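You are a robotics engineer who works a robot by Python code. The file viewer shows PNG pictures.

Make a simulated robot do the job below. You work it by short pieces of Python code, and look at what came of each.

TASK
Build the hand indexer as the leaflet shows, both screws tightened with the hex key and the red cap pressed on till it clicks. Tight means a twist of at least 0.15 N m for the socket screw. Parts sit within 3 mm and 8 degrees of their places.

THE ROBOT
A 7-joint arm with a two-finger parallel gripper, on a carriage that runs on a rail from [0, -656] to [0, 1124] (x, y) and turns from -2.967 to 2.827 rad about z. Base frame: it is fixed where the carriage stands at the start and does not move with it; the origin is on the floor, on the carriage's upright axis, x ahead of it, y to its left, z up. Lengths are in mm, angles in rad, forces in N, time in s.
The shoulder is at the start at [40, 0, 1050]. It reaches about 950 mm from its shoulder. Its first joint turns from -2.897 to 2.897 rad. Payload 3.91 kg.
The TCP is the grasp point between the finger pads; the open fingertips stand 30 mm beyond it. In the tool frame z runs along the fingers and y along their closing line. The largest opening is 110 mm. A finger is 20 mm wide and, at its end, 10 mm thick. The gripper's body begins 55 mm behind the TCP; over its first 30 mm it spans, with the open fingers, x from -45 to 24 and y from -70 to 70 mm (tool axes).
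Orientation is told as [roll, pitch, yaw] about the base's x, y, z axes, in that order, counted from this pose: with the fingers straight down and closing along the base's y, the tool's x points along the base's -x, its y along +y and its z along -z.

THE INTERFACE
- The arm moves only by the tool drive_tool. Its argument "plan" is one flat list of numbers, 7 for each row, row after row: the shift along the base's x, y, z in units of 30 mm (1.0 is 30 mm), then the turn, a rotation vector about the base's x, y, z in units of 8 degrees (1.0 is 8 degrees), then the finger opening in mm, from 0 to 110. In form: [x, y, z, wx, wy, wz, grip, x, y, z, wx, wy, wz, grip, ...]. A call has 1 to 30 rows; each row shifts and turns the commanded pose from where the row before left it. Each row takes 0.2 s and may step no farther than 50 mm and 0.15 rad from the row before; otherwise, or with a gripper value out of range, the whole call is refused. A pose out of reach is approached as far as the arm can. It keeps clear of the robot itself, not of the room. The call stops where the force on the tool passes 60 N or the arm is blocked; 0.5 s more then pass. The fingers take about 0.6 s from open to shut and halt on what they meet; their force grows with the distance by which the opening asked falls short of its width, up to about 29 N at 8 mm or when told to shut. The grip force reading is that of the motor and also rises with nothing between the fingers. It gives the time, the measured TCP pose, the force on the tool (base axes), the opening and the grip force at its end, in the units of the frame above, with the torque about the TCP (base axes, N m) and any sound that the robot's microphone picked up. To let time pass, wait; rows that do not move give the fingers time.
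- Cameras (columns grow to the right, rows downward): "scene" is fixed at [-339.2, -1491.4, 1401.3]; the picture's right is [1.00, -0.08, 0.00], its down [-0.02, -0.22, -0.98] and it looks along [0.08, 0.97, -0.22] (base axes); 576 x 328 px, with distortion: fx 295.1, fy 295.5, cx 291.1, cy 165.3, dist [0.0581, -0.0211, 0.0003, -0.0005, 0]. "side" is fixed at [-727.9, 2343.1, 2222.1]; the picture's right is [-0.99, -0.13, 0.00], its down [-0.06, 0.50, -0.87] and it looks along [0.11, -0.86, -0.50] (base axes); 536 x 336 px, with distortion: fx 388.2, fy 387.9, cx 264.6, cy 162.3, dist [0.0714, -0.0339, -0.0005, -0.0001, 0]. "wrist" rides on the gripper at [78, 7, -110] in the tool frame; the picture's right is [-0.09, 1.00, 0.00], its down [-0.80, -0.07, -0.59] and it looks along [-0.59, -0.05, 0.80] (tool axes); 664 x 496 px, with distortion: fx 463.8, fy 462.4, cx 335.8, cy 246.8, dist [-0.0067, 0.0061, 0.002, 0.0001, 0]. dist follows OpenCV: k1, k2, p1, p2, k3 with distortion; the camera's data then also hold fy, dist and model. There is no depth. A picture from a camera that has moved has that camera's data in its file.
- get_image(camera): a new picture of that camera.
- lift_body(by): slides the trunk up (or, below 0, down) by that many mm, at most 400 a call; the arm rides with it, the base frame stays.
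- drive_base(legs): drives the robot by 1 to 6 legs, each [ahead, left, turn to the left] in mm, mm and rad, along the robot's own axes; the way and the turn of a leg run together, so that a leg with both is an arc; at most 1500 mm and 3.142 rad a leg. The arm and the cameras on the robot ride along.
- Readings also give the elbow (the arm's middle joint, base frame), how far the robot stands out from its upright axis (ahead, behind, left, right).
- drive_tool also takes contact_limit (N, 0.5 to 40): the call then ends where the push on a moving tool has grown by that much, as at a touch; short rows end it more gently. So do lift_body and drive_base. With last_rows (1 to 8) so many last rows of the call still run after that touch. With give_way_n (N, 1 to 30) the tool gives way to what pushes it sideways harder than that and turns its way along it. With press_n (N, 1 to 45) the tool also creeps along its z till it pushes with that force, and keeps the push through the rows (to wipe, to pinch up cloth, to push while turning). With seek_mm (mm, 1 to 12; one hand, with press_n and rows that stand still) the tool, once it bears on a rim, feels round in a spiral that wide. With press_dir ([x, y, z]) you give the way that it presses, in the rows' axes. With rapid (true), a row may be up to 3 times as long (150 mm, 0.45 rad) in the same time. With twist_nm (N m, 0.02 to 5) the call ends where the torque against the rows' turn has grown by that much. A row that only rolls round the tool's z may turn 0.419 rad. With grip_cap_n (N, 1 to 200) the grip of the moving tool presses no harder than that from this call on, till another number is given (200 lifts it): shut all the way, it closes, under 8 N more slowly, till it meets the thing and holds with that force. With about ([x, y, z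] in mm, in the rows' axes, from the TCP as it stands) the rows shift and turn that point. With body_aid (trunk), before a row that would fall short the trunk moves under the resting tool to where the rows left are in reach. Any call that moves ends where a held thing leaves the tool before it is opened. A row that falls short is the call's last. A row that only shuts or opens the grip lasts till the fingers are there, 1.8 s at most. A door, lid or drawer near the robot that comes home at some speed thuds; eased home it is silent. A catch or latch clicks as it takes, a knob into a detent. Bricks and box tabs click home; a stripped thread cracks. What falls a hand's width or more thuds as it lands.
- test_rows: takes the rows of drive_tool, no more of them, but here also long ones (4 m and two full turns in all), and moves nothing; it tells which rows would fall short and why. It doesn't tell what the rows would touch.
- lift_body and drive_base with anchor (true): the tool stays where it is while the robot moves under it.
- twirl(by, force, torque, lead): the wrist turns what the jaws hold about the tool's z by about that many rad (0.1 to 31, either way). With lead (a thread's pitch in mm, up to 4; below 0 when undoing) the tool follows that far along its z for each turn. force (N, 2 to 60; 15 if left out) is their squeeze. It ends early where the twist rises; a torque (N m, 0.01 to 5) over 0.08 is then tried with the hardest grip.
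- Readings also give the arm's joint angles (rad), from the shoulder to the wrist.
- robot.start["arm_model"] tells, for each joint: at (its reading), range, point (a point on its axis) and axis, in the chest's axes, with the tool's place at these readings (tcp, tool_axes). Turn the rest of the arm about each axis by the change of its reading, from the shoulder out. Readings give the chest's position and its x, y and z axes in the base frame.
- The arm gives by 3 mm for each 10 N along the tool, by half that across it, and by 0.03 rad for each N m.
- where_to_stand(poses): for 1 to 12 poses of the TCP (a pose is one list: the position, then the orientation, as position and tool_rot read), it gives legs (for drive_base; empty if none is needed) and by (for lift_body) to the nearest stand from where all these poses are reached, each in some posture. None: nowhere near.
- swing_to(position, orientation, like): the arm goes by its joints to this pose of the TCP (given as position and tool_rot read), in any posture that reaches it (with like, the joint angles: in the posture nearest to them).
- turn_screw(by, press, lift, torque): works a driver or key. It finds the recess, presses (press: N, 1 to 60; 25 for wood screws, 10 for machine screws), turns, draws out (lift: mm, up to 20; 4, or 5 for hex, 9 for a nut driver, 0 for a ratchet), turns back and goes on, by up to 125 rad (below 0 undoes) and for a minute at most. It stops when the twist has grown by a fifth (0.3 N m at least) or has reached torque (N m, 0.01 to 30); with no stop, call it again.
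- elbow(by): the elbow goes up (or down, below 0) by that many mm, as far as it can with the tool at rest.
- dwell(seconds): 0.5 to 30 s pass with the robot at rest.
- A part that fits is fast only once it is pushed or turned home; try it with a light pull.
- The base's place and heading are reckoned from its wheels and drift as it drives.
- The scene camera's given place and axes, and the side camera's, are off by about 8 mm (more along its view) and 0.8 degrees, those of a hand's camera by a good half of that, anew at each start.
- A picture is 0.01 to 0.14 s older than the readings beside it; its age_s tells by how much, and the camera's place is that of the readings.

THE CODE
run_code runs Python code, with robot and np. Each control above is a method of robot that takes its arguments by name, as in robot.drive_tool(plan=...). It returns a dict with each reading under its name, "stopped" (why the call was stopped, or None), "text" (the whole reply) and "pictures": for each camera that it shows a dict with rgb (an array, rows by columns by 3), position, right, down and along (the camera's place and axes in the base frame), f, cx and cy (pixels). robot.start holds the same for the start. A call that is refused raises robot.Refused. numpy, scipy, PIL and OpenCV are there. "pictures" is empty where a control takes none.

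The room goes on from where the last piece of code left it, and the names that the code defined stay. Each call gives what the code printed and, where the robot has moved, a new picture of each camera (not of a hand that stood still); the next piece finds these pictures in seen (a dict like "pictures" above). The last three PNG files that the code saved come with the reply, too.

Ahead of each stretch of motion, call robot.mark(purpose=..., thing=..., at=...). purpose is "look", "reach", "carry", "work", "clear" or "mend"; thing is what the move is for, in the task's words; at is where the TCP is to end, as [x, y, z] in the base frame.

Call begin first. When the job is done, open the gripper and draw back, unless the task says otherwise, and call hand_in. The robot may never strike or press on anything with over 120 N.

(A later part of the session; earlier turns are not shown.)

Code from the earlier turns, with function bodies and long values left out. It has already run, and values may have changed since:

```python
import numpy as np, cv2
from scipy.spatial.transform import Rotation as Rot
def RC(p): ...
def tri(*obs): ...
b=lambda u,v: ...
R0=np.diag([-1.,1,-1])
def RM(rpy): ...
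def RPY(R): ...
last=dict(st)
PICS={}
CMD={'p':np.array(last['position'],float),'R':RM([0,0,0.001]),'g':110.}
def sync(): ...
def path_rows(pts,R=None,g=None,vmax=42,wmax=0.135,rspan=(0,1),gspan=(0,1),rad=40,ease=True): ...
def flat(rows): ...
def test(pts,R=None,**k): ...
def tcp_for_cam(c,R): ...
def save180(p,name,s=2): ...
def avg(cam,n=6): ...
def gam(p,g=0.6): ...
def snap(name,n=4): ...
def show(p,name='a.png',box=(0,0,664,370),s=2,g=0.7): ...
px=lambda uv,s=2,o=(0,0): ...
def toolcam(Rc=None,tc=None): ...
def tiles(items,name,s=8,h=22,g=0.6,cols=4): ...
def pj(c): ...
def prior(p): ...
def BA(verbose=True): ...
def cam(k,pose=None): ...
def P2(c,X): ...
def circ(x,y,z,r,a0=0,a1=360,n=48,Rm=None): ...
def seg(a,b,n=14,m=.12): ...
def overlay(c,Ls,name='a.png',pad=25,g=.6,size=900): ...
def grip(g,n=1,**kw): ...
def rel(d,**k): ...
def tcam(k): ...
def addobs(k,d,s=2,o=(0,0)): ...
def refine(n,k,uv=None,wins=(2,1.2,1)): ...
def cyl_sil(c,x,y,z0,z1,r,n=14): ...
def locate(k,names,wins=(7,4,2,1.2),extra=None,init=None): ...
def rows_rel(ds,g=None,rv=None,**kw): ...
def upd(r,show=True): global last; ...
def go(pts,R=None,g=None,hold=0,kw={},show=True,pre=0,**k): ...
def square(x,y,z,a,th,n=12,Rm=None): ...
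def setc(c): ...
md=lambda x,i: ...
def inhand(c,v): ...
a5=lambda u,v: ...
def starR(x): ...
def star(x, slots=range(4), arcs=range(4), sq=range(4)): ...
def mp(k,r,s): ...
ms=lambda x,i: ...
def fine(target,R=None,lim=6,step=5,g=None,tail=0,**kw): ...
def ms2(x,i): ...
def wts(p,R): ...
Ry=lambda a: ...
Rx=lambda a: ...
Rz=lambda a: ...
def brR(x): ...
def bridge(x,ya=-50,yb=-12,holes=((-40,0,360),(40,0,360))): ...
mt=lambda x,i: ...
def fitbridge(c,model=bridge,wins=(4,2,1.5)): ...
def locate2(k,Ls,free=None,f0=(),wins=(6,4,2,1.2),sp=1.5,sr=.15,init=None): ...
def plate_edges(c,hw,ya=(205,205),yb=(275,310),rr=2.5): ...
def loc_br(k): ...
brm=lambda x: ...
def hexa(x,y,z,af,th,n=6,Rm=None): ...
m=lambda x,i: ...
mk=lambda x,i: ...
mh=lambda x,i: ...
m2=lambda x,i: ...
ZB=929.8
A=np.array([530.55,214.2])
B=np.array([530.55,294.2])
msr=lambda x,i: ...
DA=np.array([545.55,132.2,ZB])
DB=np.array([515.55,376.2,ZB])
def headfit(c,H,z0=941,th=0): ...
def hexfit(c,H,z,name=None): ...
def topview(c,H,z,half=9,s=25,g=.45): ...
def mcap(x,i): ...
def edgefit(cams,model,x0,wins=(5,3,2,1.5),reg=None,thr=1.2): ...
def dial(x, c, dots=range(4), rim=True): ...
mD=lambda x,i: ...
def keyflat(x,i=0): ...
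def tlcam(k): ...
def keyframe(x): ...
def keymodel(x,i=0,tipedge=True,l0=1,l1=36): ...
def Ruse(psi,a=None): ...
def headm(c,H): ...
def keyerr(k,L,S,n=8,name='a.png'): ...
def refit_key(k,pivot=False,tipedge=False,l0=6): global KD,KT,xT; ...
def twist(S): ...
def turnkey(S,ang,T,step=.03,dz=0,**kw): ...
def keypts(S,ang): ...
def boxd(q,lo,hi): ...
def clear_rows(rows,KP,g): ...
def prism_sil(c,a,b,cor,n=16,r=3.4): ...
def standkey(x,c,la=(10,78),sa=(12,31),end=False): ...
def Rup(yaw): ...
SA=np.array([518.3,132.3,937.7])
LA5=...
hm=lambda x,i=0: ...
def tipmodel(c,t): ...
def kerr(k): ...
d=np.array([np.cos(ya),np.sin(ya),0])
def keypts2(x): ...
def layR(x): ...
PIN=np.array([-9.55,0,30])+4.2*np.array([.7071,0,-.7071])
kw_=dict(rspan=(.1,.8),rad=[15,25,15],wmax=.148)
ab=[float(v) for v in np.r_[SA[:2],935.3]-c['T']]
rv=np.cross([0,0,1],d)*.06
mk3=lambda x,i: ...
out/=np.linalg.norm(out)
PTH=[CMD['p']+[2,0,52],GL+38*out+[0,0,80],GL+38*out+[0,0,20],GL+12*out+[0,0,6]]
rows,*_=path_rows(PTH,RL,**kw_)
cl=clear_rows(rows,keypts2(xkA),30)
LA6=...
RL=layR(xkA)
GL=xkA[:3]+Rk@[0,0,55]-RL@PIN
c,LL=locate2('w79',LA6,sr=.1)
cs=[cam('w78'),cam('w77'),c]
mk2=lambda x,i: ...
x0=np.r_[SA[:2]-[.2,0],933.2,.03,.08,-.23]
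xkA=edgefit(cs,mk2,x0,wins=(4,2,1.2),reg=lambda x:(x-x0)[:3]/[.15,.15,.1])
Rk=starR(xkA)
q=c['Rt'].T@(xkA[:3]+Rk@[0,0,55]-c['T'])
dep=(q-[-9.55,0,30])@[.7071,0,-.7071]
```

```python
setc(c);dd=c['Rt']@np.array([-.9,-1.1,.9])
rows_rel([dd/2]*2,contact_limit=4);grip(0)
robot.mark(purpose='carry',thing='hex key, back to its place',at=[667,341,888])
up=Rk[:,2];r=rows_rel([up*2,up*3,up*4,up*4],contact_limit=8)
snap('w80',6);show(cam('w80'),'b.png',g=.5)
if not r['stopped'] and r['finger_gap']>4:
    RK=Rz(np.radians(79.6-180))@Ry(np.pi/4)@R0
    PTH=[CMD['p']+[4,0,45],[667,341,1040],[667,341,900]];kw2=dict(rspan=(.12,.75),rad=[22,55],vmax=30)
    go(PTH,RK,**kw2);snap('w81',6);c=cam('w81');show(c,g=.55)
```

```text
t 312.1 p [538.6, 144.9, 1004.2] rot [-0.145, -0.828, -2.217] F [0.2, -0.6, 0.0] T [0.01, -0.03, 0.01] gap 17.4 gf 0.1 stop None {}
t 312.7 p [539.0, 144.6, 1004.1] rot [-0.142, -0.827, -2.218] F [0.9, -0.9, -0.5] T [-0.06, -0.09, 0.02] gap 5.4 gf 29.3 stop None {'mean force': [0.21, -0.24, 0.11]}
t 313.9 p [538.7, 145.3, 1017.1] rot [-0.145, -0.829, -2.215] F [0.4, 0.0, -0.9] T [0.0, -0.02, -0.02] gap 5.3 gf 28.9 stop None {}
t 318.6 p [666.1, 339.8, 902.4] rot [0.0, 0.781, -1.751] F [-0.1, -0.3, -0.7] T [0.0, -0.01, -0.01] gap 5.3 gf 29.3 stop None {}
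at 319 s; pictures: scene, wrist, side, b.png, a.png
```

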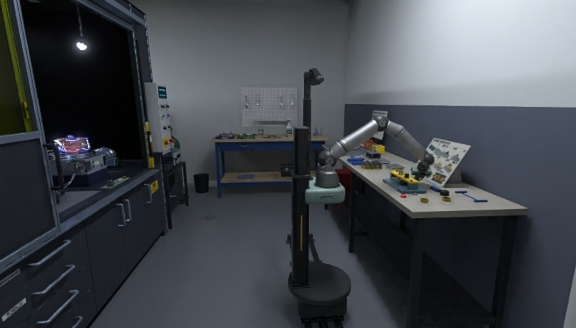

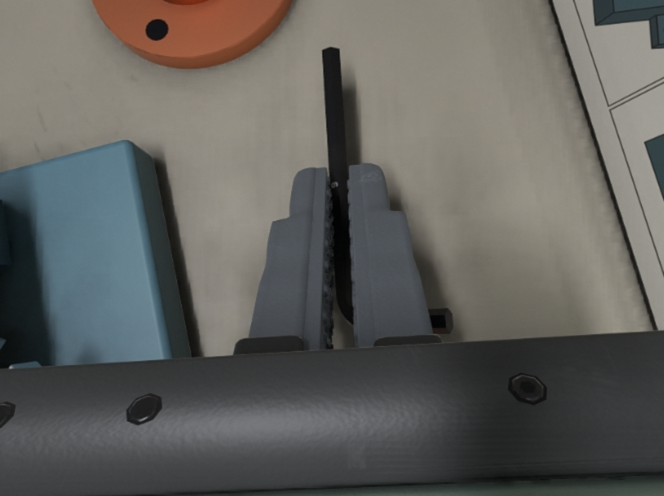

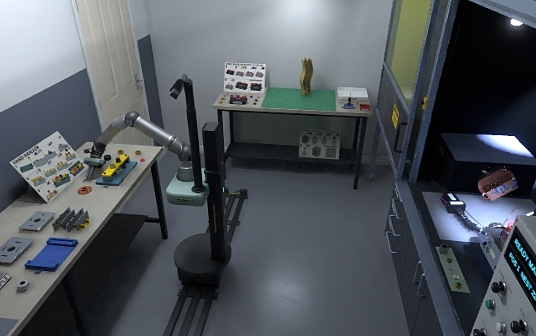

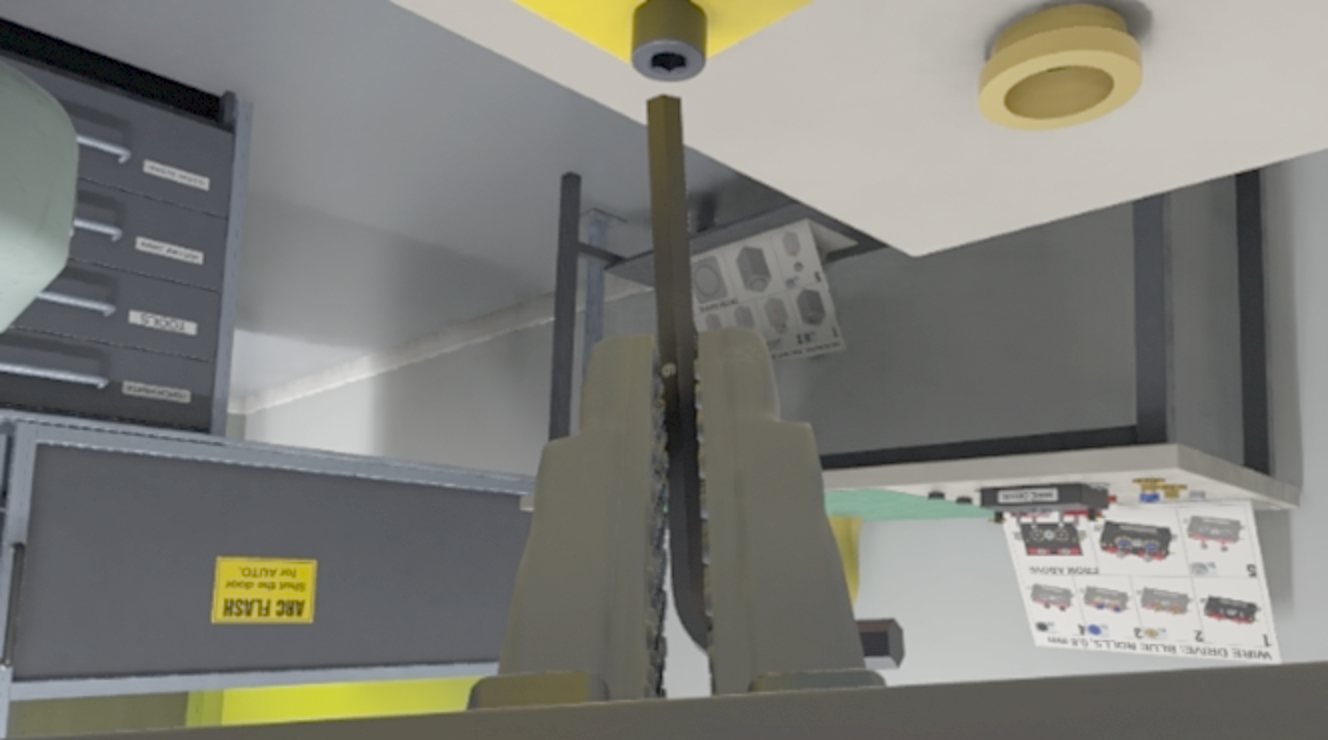

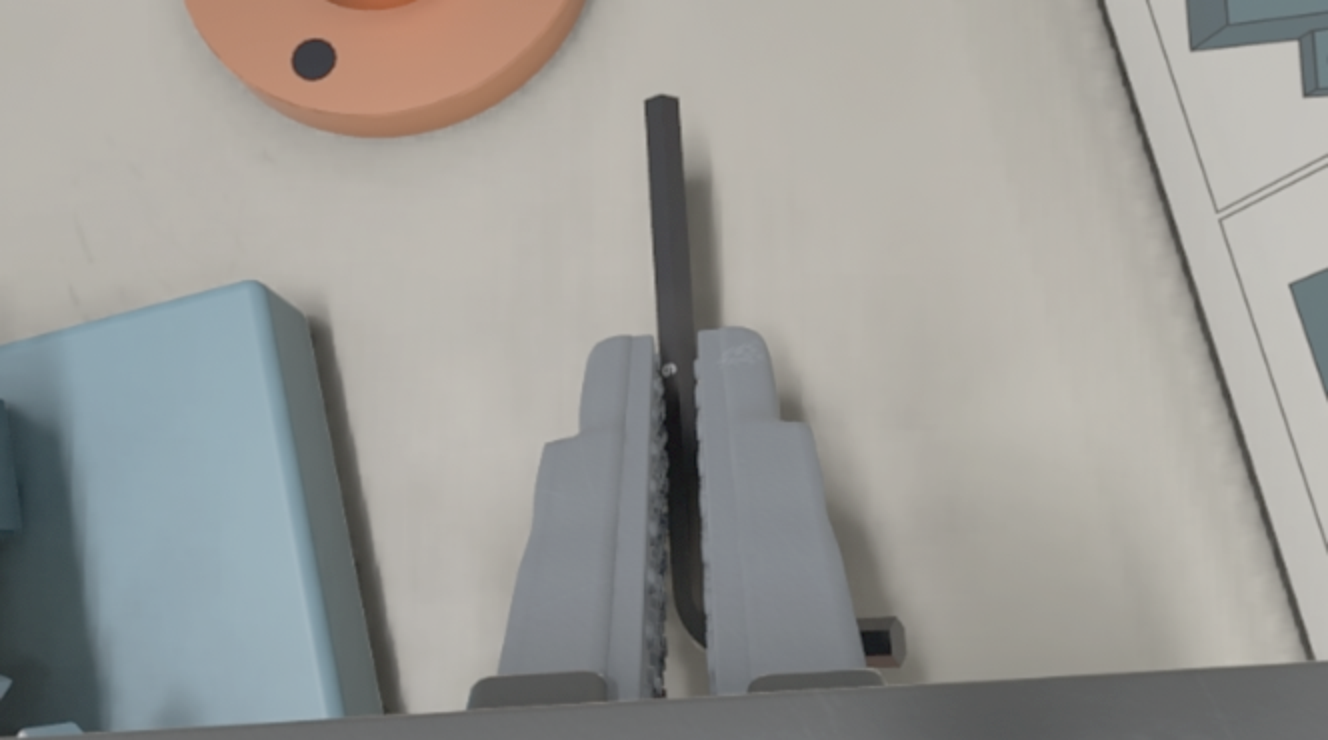

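```python
rows_rel([[0,0,-4.5]]*2+[[0,0,-1.5]]*7,contact_limit=3)
robot.mark(purpose='clear',thing='hex key',at=[667,341,930])
grip(24)
snap('w82',4);show(cam('w82'),'c.png',g=.55)
def bush(x,c,sleeve=True):
    # x, y, top z, flange r, bore r, flange thickness, sleeve r, height
    a=np.degrees(np.arctan2(x[1]-c['position'][1],x[0]-c['position'][0]))
    return [circ(x[0],x[1],x[2],x[3],a-75,a+75,24),circ(x[0],x[1],x[2],x[3],a+120,a+240,16),circ(x[0],x[1],x[2],x[4],n=36),circ(x[0],x[1],x[2]-x[5],x[3],a+110,a+250,20)]+([circ(x[0],x[1],x[2]-x[7],x[6],a+140,a+220,14)] if sleeve else [])
cs=[cam(k) for k in('w75','w76','w79')];q=tri((cs[0],px((97,191))),(cs[1],px((193,341))),(cs[2],px((1060,135))))[0]
xB1=edgefit(cs,lambda x,i:bush(x,cs[i],i==2),[*q,23,15.5,6,19,15],wins=(3,2,1.2));overlay(cs[2],bush(xB1,cs[2]),'a.png')
cs=[cam(k) for k in('w75','w34','w64')];q=tri((cs[0],px((293,535))),(cs[1],px((200,670))),(cs[2],px((1113,337))))[0]
xB2=edgefit(cs,lambda x,i:bush(x,cs[i],i==2),[*q,*xB1[3:]],wins=(3,2,1.2));overlay(cs[1],bush(xB2,cs[1]),'b.png')
```

```text
t 320.7 p [666.2, 337.8, 888.2] rot [-0.001, 0.792, -1.755] F [0.4, -0.1, 0.1] T [0.01, 0.03, 0.0] gap 5.3 gf 28.9 stop stopped in row 8: the force on the tool changed by as much as was asked; the commanded pose now lies on the row's line, as far along as the tool got {}
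t 321.2 p [666.1, 337.8, 888.2] rot [-0.001, 0.792, -1.755] F [-0.2, -0.7, -0.7] T [-0.03, 0.01, 0.0] gap 24.3 gf 0.1 stop None {'mean force': [0.14, -0.45, 0.36]}
fit [513.668 -30.057 875.231  22.792  15.357   7.17   13.931  21.546] medres 0.19 n 298 in 261
fit [640.276 -22.558 875.593  22.782  15.364   7.188 -22.407  33.206] medres 0.30 n 258 in 240
at 321 s; pictures: scene, wrist, side, c.png, a.png, b.png
```

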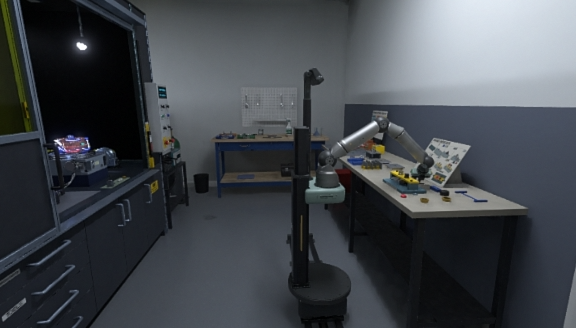

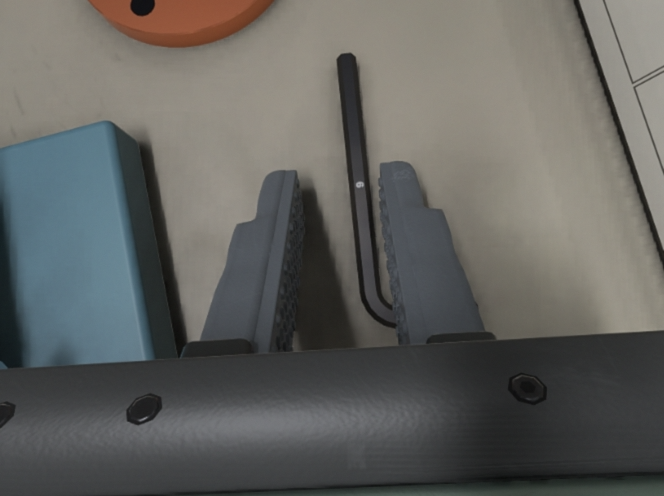

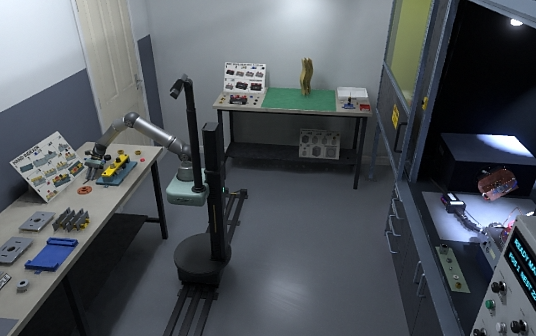

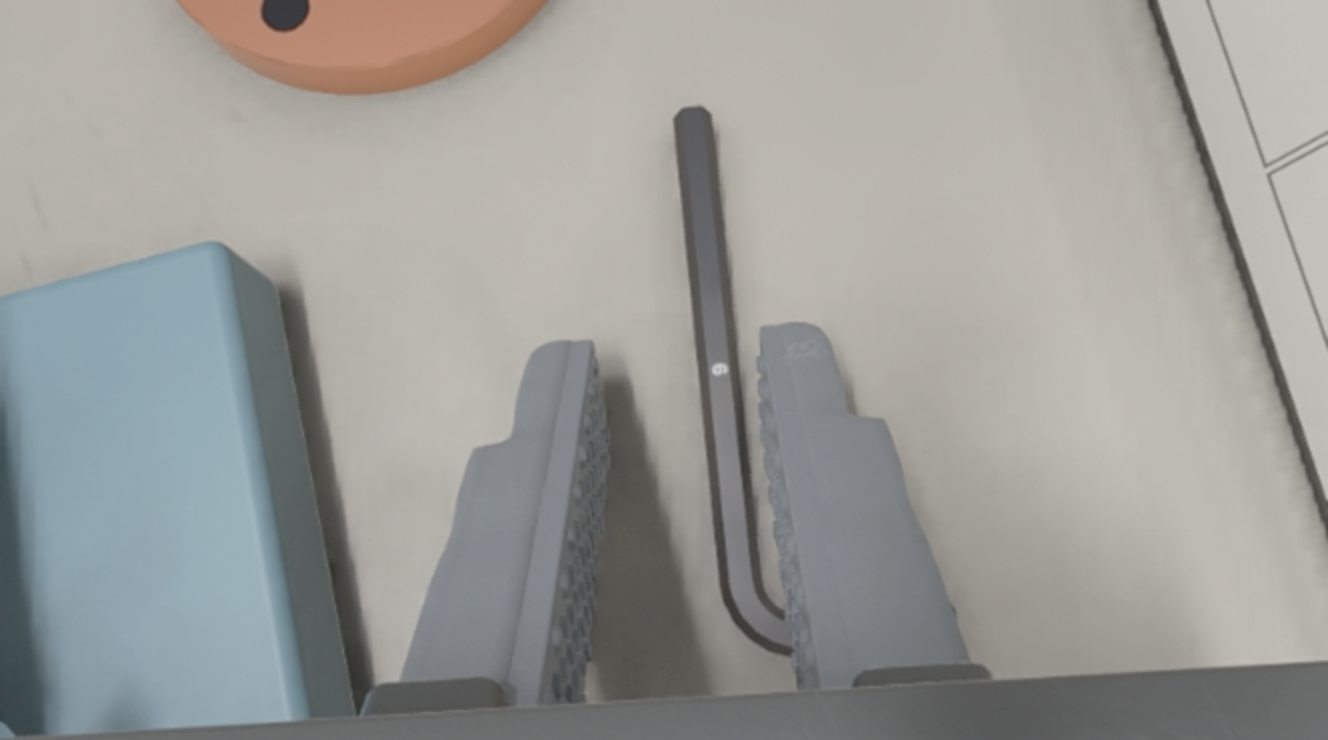

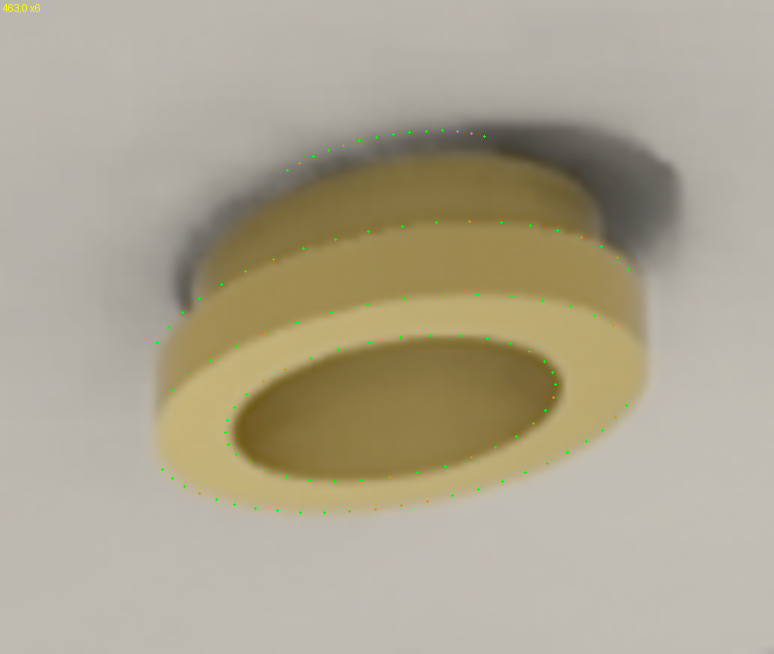

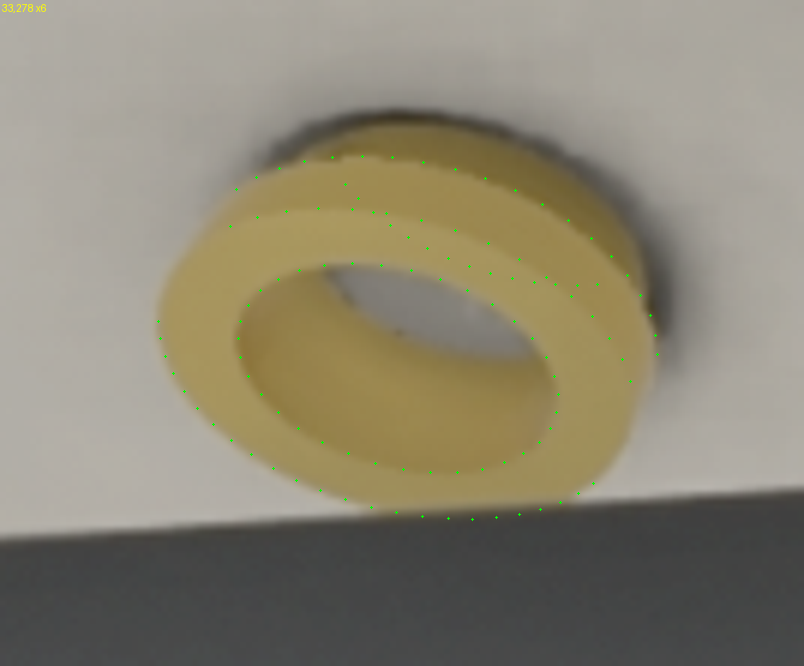

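```python
sync()
robot.mark(purpose='reach',thing='brass bush',at=[640.3,-22.6,899.5])
go([[667,338,985],[640.3,-22.6,985],[640.3,-22.6,918]],R0,g=58,gspan=(.15,1),rspan=(.1,.85),rad=[45,45],vmax=42,wmax=.148)
def bushh(x,i=0): return [circ(x[0],x[1],x[2],22.8,-45,45,16),circ(x[0],x[1],x[2],22.8,125,235,20),circ(x[0],x[1],x[2],15.36,n=40),circ(x[0],x[1],x[2]-7.15,22.8,125,235,20)]
def pickbush(X,k):
    snap(k);c=cam(k);q=(c['Rt']@R0).T@(X[:3]-c['T']);ct=tcam(k)
    x=edgefit(ct,bushh,q,wins=(7,3,2,1.2),reg=lambda x:[(x[2]-q[2])/1.]);print(q);overlay(ct,bushh(x),'b.png');setc(c)
    if np.linalg.norm(x-q)>4: return False
    fine(CMD['p']+[x[0]*.7,x[1]*.7,x[2]+24.2],lim=4);grip(0);return last['finger_gap']>42
ok=pickbush(xB2,'w83')
if ok:
    robot.mark(purpose='carry',thing='brass bush',at=[530.5,294.2,961])
    go([CMD['p']+[0,0,120],[*B,1025],[*B,1001]],rad=[60,18],vmax=36)
    snap('w84');c=cam('w84');show(c,g=.6)
    xbh=edgefit(tcam('w84'),lambda x,i:[bushh(x)[j] for j in(0,1,2,3)],[0,0,-24.2],wins=(5,3,1.2));overlay(tcam('w84'),bushh(xbh),'c.png')
```

```text
t 325.5 p [639.2, -19.3, 917.7] rot [0.001, -0.004, 0.007] F [0.6, -1.0, -0.2] T [0.01, -0.01, 0.0] gap 58.5 gf 0.0 stop None {}
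fit [  0.182  -3.58  -40.235] medres 0.09 n 95 in 93
[ -0.074  -3.144 -41.956]
t 326.8 p [639.1, -22.8, 900.7] rot [0.001, -0.004, 0.007] F [0.3, -0.1, -0.1] T [0.0, 0.01, 0.02] gap 58.5 gf 0.1 stop None {}
t 327.7 p [639.2, -22.7, 900.8] rot [0.001, -0.004, 0.007] F [-0.3, 0.1, 0.3] T [0.01, 0.01, 0.0] gap 43.8 gf 29.6 stop None {'mean force': [0.37, 0.14, 0.03]}
t 331.2 p [527.9, 291.1, 1001.3] rot [0.001, -0.004, 0.007] F [0.3, 0.9, -1.1] T [0.02, 0.01, 0.01] gap 43.8 gf 29.6 stop None {}
fit [  1.158  -0.028 -24.777] medres 0.08 n 96 in 94
at 331 s; pictures: scene, wrist, side, b.png, a.png, c.png
```

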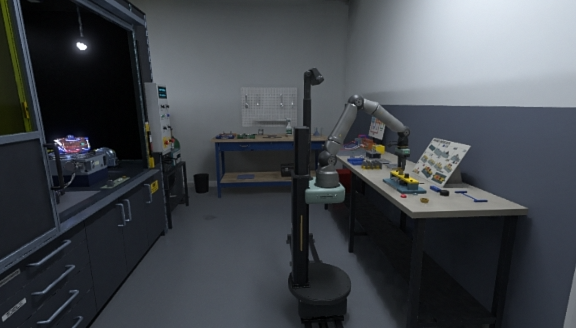

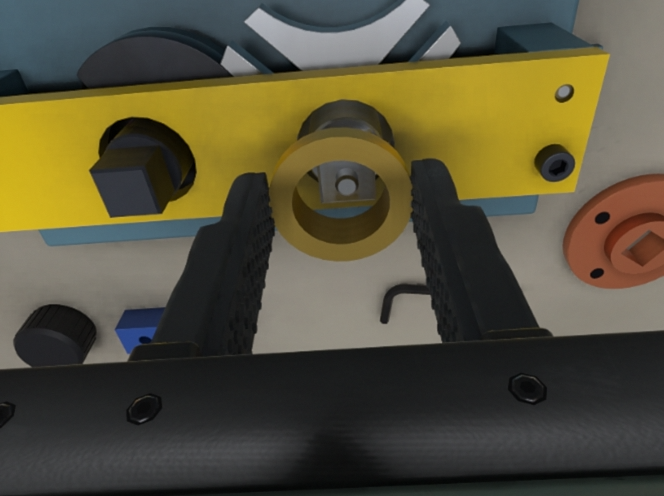

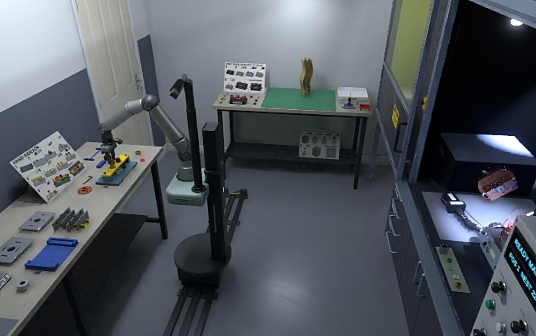

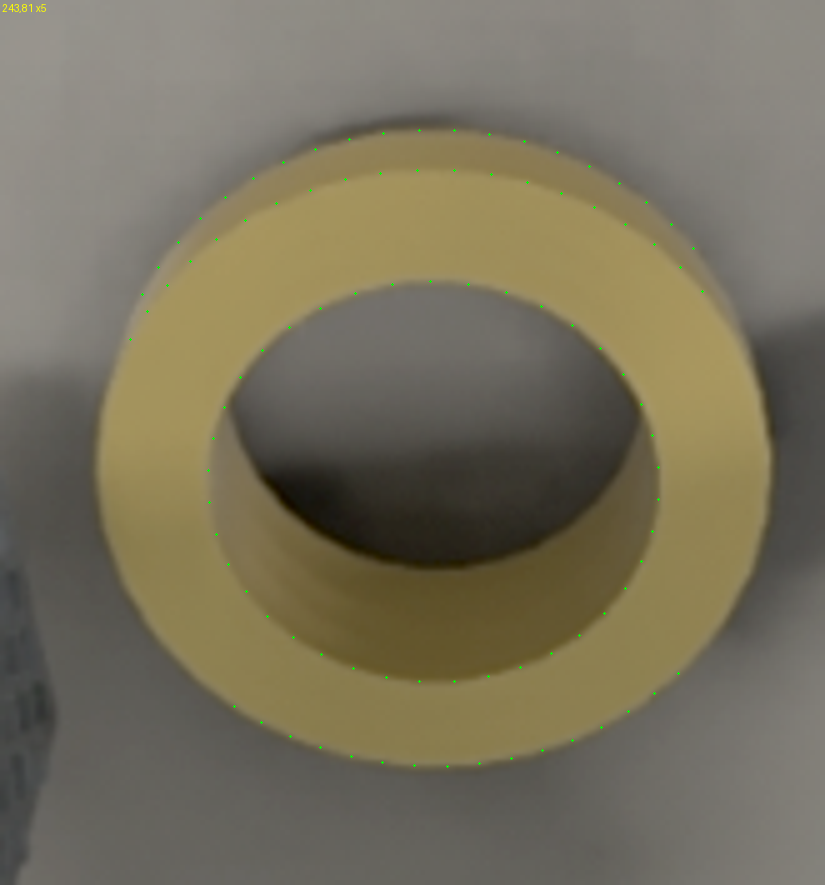

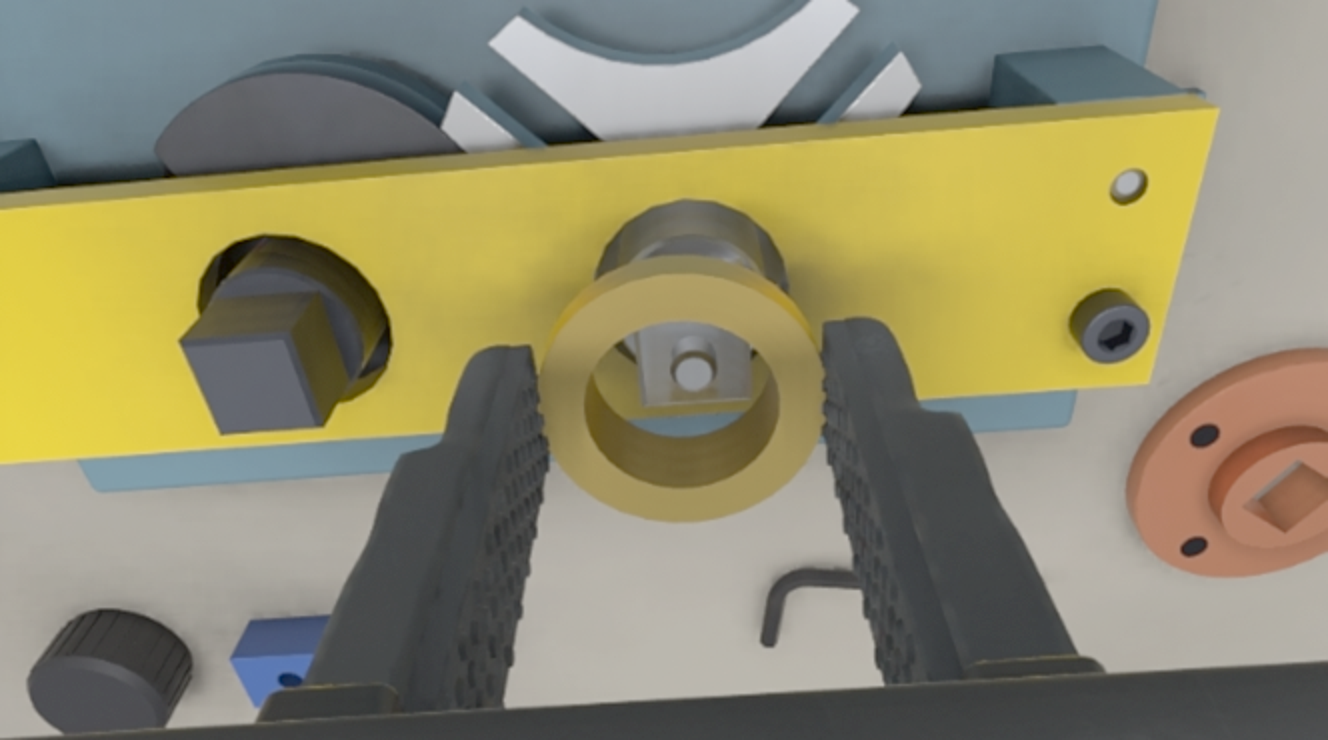

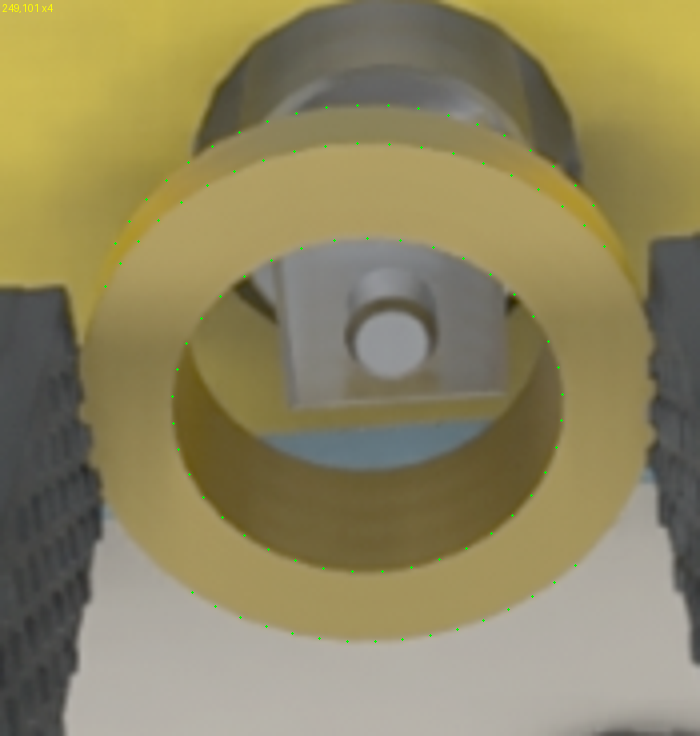

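```python
import inspect
print(CMD, last['position'] if 'position' in last else last.keys())
from PIL import Image
Image.fromarray(np.clip(PICS['w84']['rgb'],0,255).astype(np.uint8)).resize((1328,992),Image.BICUBIC).save('a.png')
```

```text
{'p': array([ 530.55,  294.2 , 1001.  ]), 'R': array([[-1.,  0.,  0.],
       [ 0.,  1.,  0.],
       [ 0.,  0., -1.]]), 'g': 0} [527.9, 291.1, 1001.3]
at 331 s; pictures: a.png
```

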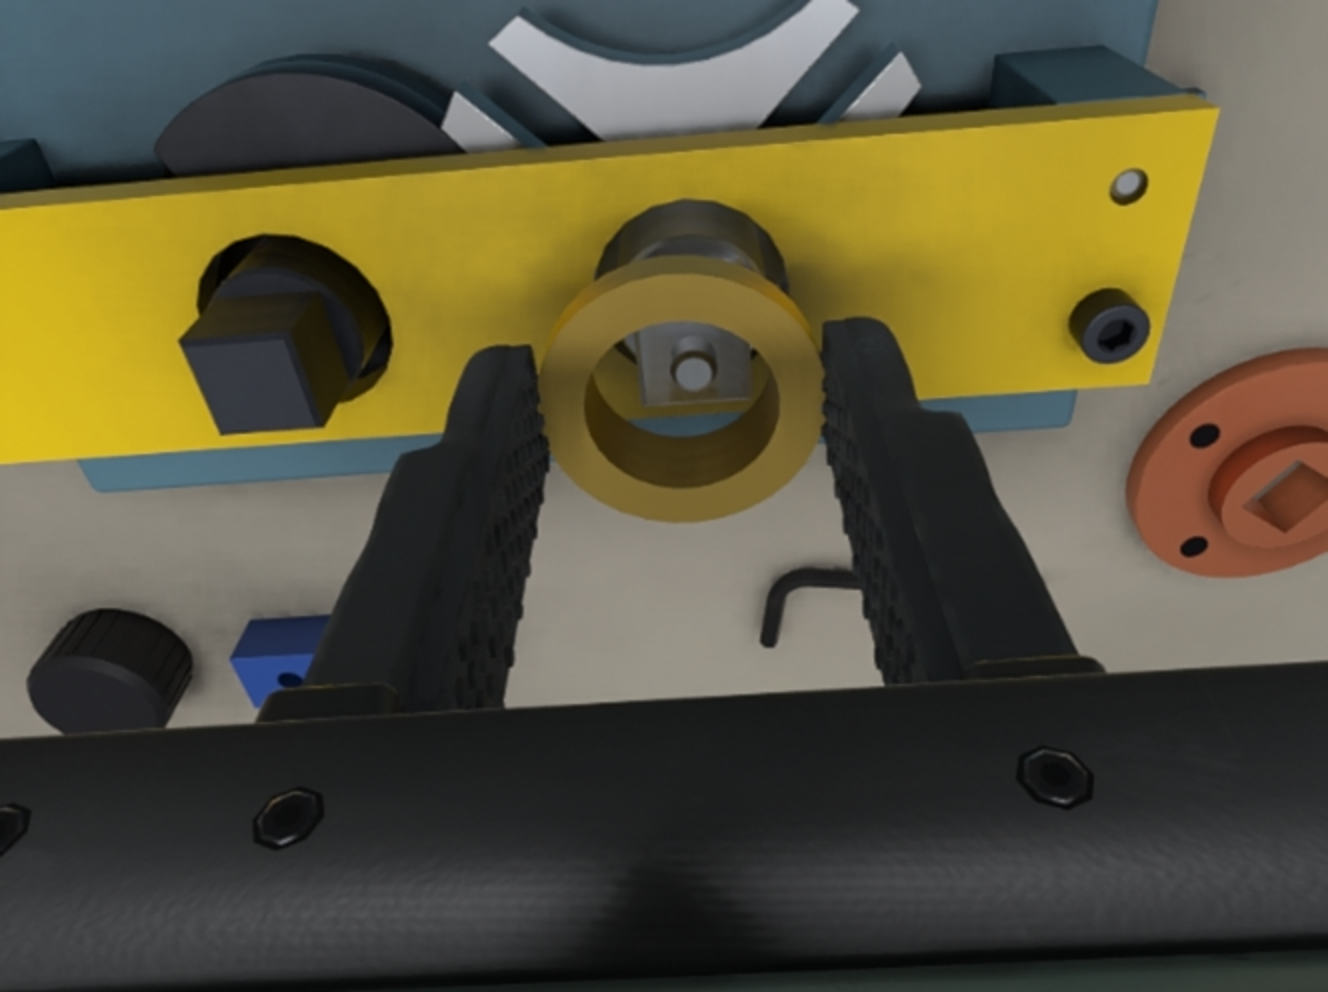

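```python
LBB=[seg([502.55,190,ZB],[502.55,385,ZB],60,0),seg([558.55,165,ZB],[558.55,192,ZB],12,0),seg([558.55,222,ZB],[558.55,238,ZB],8,0),seg([558.55,342,ZB],[558.55,385,ZB],16,0),seg([506,388.9,ZB],[555,388.9,ZB],20,0),circ(*A,ZB,19.2,60,250,30),circ(*B,ZB,19.2,110,250,24),circ(*DB,ZB,3.3,n=16) if len(DB)==2 else circ(*DB,3.3,n=16)]
c,LL=locate2('w84',LBB,sr=.1);overlay(c,LL,'a.png')
ct=tcam('w84');x=edgefit(ct,bushh,xbh,wins=(3,2,1.2),reg=lambda x:[(x[2]-xbh[2])/1.]);overlay(ct,bushh(x),'b.png')
print(inhand(c,x),inhand(c,x+[0,0,-16]))
```

```text
fit [-0.659  0.361 -0.896 -0.057 -0.002 -0.04 ] medres 0.19 n 186 in 176
w84 T [527.776 291.963 999.77 ] rpy [-0.0008, -0.0053, 0.0061]
fit [  1.163  -0.022 -24.786] medres 0.07 n 96 in 94
[529.072 291.929 974.99 ] [529.157 291.917 958.991]
at 331 s; pictures: a.png, b.png
```

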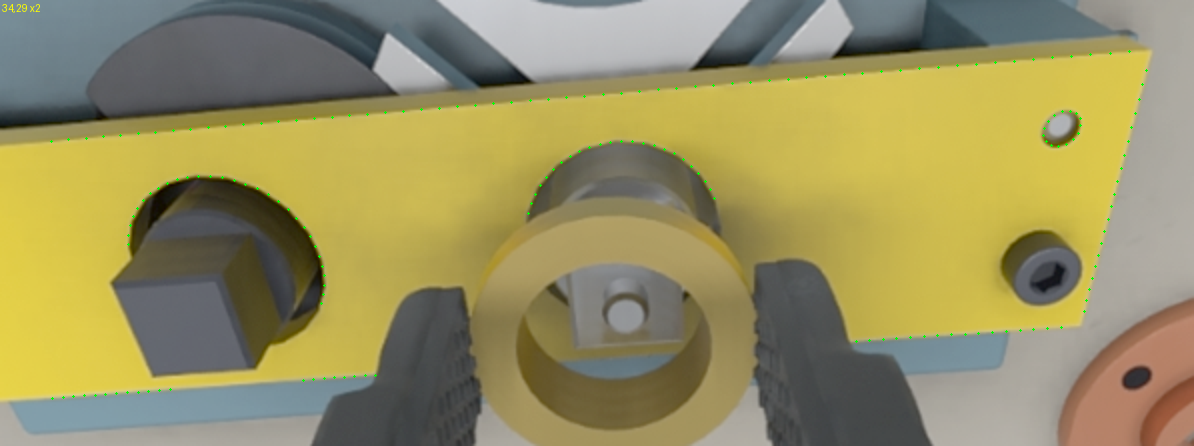

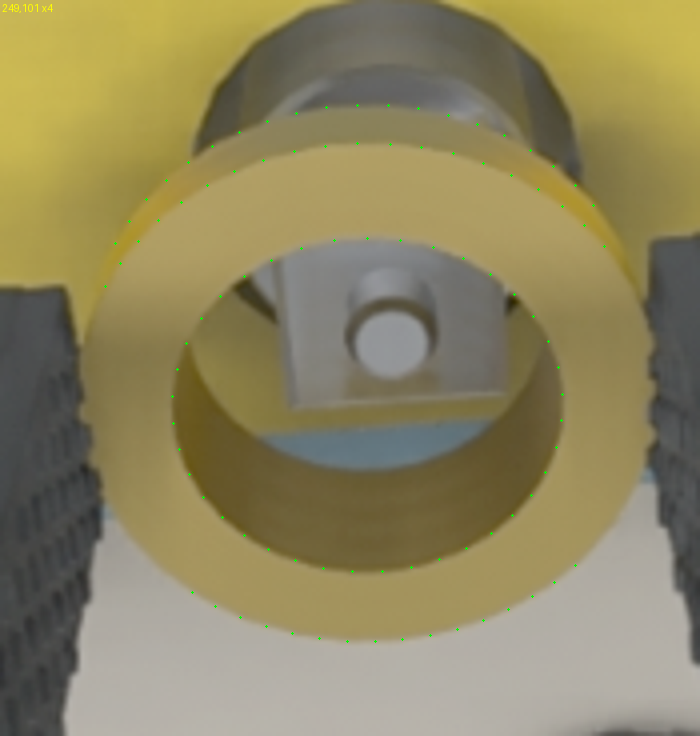

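```python
robot.mark(purpose='carry',thing='brass bush',at=[529.3,294.2,962])
setc(c);e=np.array(B[:2])-inhand(c,xbh+[0,0,-16])[:2]
fine(CMD['p']+[e[0]*.75,e[1]*.75,-1.8],lim=4)
snap('w85');c,LL=locate2('w85',LBB,sr=.1);overlay(c,LL,'a.png');print(inhand(c,xbh+[0,0,-16]))
```

```text
t 332.1 p [529.4, 293.7, 999.7] rot [0.001, -0.004, 0.007] F [0.2, 0.4, -1.1] T [0.03, 0.04, 0.02] gap 43.8 gf 29.1 stop None {}
fit [-0.335 -0.578 -1.029 -0.052 -0.001 -0.043] medres 0.17 n 186 in 177
w85 T [529.067 293.069 998.202] rpy [-0.0012, -0.0055, 0.0059]
[530.45  293.002 957.432]
at 332 s; pictures: scene, wrist, side, a.png
```

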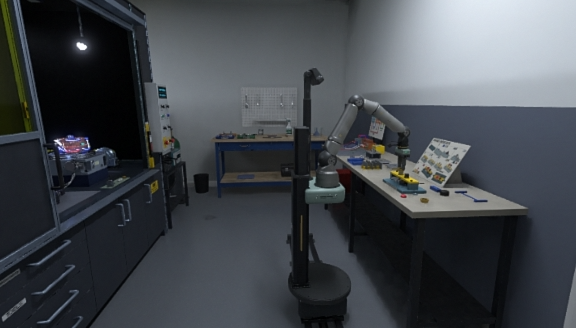

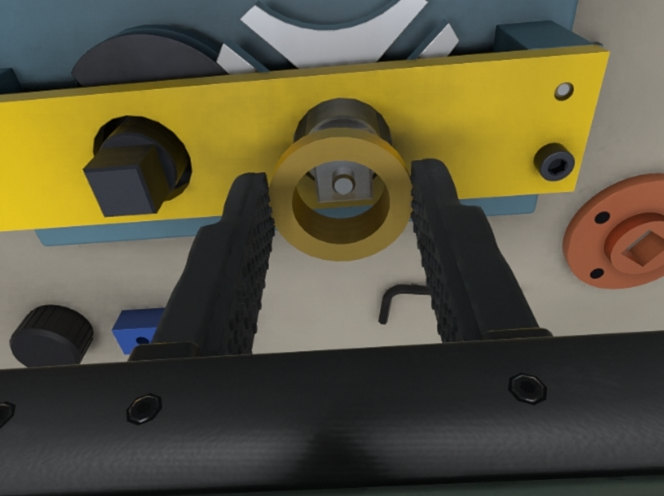

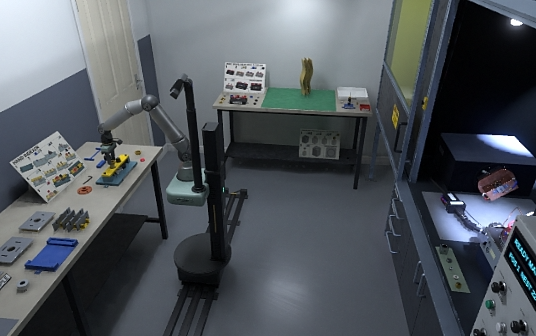

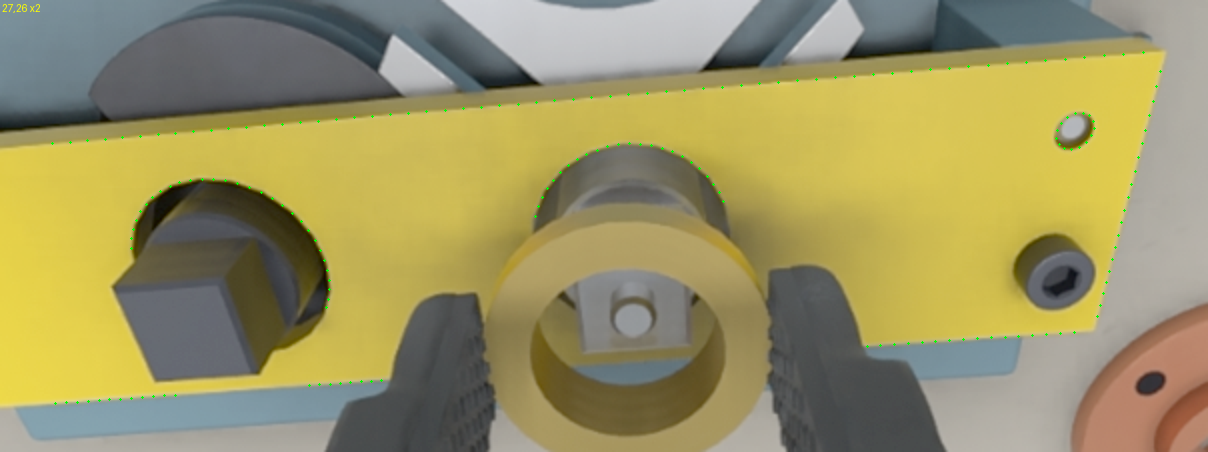

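```python
setc(c);e=np.array(B[:2])-inhand(c,xbh+[0,0,-16])[:2]
rows_rel([[e[0]*.8,e[1]*.8,-1]]+[[0,0,-4.2]]*4,contact_limit=4)
snap('w86')
LB6=[seg([502.55,200,ZB],[502.55,385,ZB],60,0),seg([558.55,175,ZB],[558.55,190,ZB],8,0),seg([558.55,222,ZB],[558.55,238,ZB],8,0),seg([558.55,342,ZB],[558.55,385,ZB],16,0),seg([506,388.9,ZB],[555,388.9,ZB],20,0),circ(*A,ZB,19.2,60,230,30),circ(*B,ZB,19.2,140,220,14),LBB[-1]]
c,LL=locate2('w86',LB6,sr=.1);overlay(c,LL,'a.png');print(inhand(c,xbh+[0,0,-16]))
```

```text
t 333.6 p [531.3, 294.9, 983.0] rot [-0.001, -0.002, 0.007] F [-2.0, -1.0, -0.4] T [-0.05, 0.08, 0.01] gap 43.8 gf 28.5 stop None {}
fit [-0.176  0.424 -1.909 -0.039 -0.001 -0.076] medres 0.17 n 169 in 162
w86 T [530.936 295.242 980.971] rpy [-0.0019, -0.0032, 0.0056]
[532.226 295.146 940.197]
at 334 s; pictures: scene, wrist, side, a.png
```

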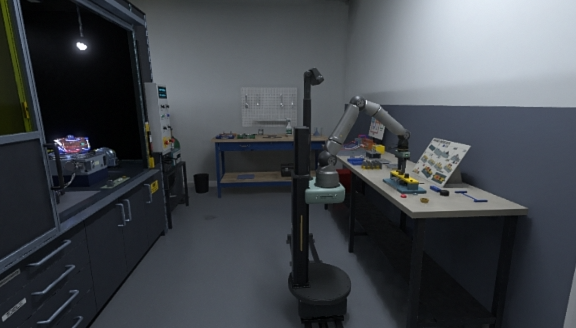

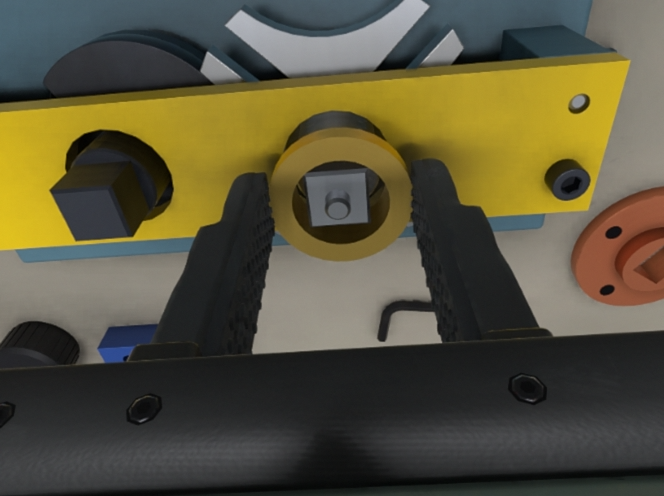

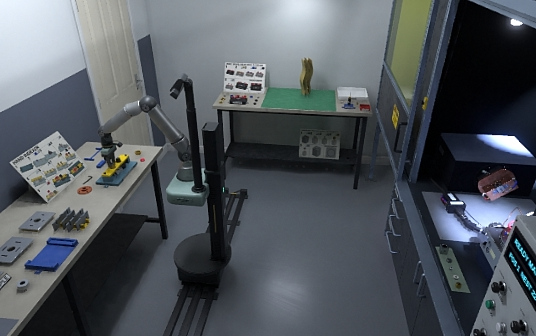

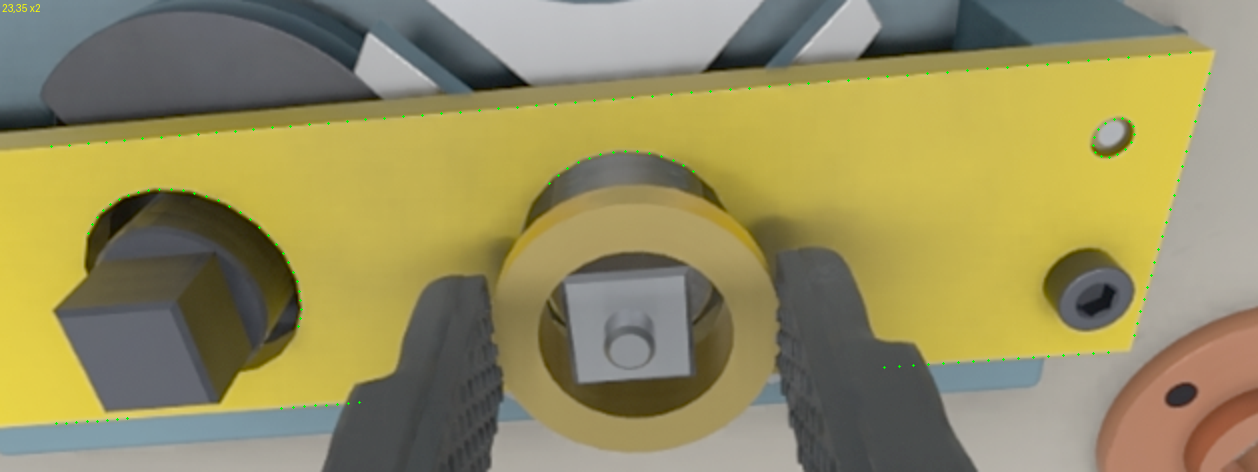

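```python
setc(c);e=np.array(B[:2])-inhand(c,xbh+[0,0,-16])[:2]
rows_rel([[e[0]*.6,e[1]*.6,-.6],[e[0]*.45,e[1]*.45,-.8],[0,0,-1.5]]+[[0,0,-3]]*6,contact_limit=5)
snap('w87')
LB7=[seg([502.55,205,ZB],[502.55,385,ZB],60,0),seg([558.55,222,ZB],[558.55,238,ZB],8,0),seg([558.55,350,ZB],[558.55,385,ZB],16,0),seg([506,388.9,ZB],[535,388.9,ZB],20,0),circ(*A,ZB,19.2,40,200,30),LBB[-1]]
c,LL=locate2('w87',LB7,sr=.1);overlay(c,LL,'a.png');print(inhand(c,xbh+[0,0,-16]))
```

```text
t 336.1 p [529.9, 295.3, 962.9] rot [-0.001, -0.005, 0.004] F [-0.2, -1.1, 0.2] T [-0.02, -0.02, 0.0] gap 43.8 gf 28.5 stop stopped in row 9: the force on the tool changed by as much as was asked; the commanded pose now lies on the row's line, as far along as the tool got {}
fit [-0.352 -0.244 -1.041 -0.037 -0.005  0.201] medres 0.19 n 148 in 142
w87 T [528.883 294.95  961.912] rpy [-0.0013, -0.0064, 0.0065]
[530.302 294.878 921.143]
at 336 s; pictures: scene, wrist, side, a.png
```

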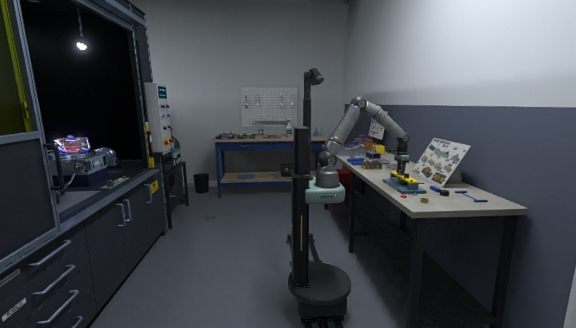

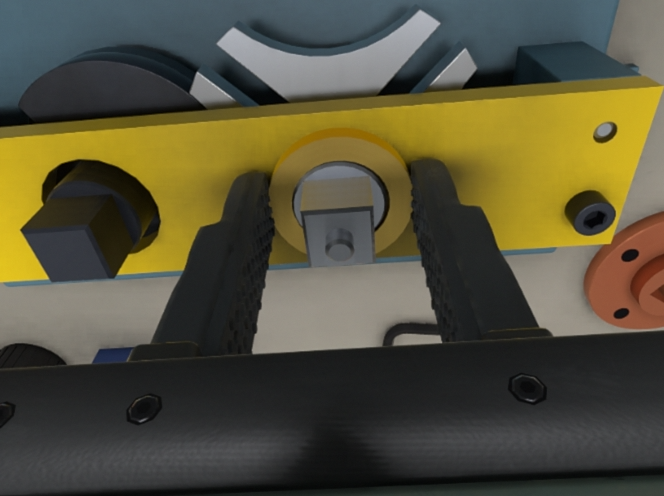

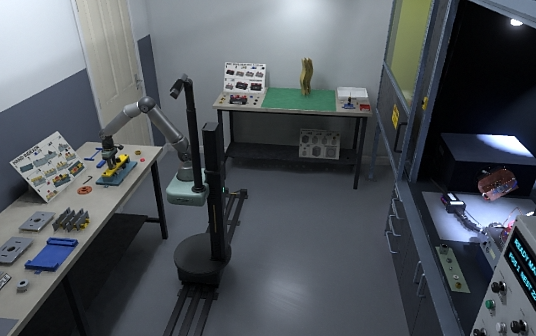

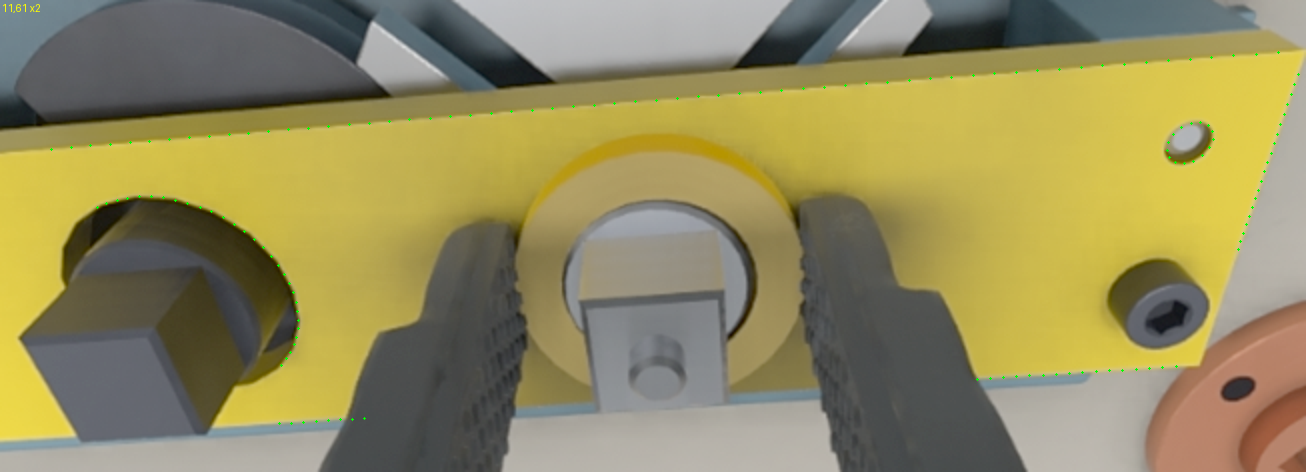

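```python
setc(c);p=CMD['p'].copy()
robot.mark(purpose='clear',thing='brass bush',at=[p[0],p[1],1005])
grip(58)
robot.mark(purpose='reach',thing='second brass bush',at=[xB1[0],xB1[1],900])
go([[p[0],p[1],1010],[xB1[0],xB1[1]+60,1005],[xB1[0],xB1[1],960],[xB1[0],xB1[1],918]],R=R0,g=58,hold=1)
snap('w88');c=cam('w88');q=(c['Rt']@R0).T@(xB1[:3]-c['T']);ct=tcam('w88')
x=edgefit(ct,bushh,q,wins=(7,3,2,1.2),reg=lambda x:[(x[2]-q[2])/1.]);print(q);overlay(ct,bushh(x),'b.png')
```

```text
t 336.6 p [529.1, 296.9, 963.6] rot [-0.001, -0.005, 0.004] F [-0.1, 1.0, -0.3] T [-0.01, -0.01, 0.06] gap 57.9 gf 0.2 stop None {'mean force': [-0.11, -0.45, 0.16]}
t 339.6 p [513.1, -33.5, 919.2] rot [0.001, 0.0, 0.0] F [0.0, -0.1, -0.3] T [0.0, 0.02, -0.02] gap 57.9 gf 0.1 stop None {}
fit [ -0.414   1.582 -41.87 ] medres 0.08 n 96 in 96
[  0.309   3.068 -44.022]
at 340 s; pictures: scene, wrist, side, b.png
```

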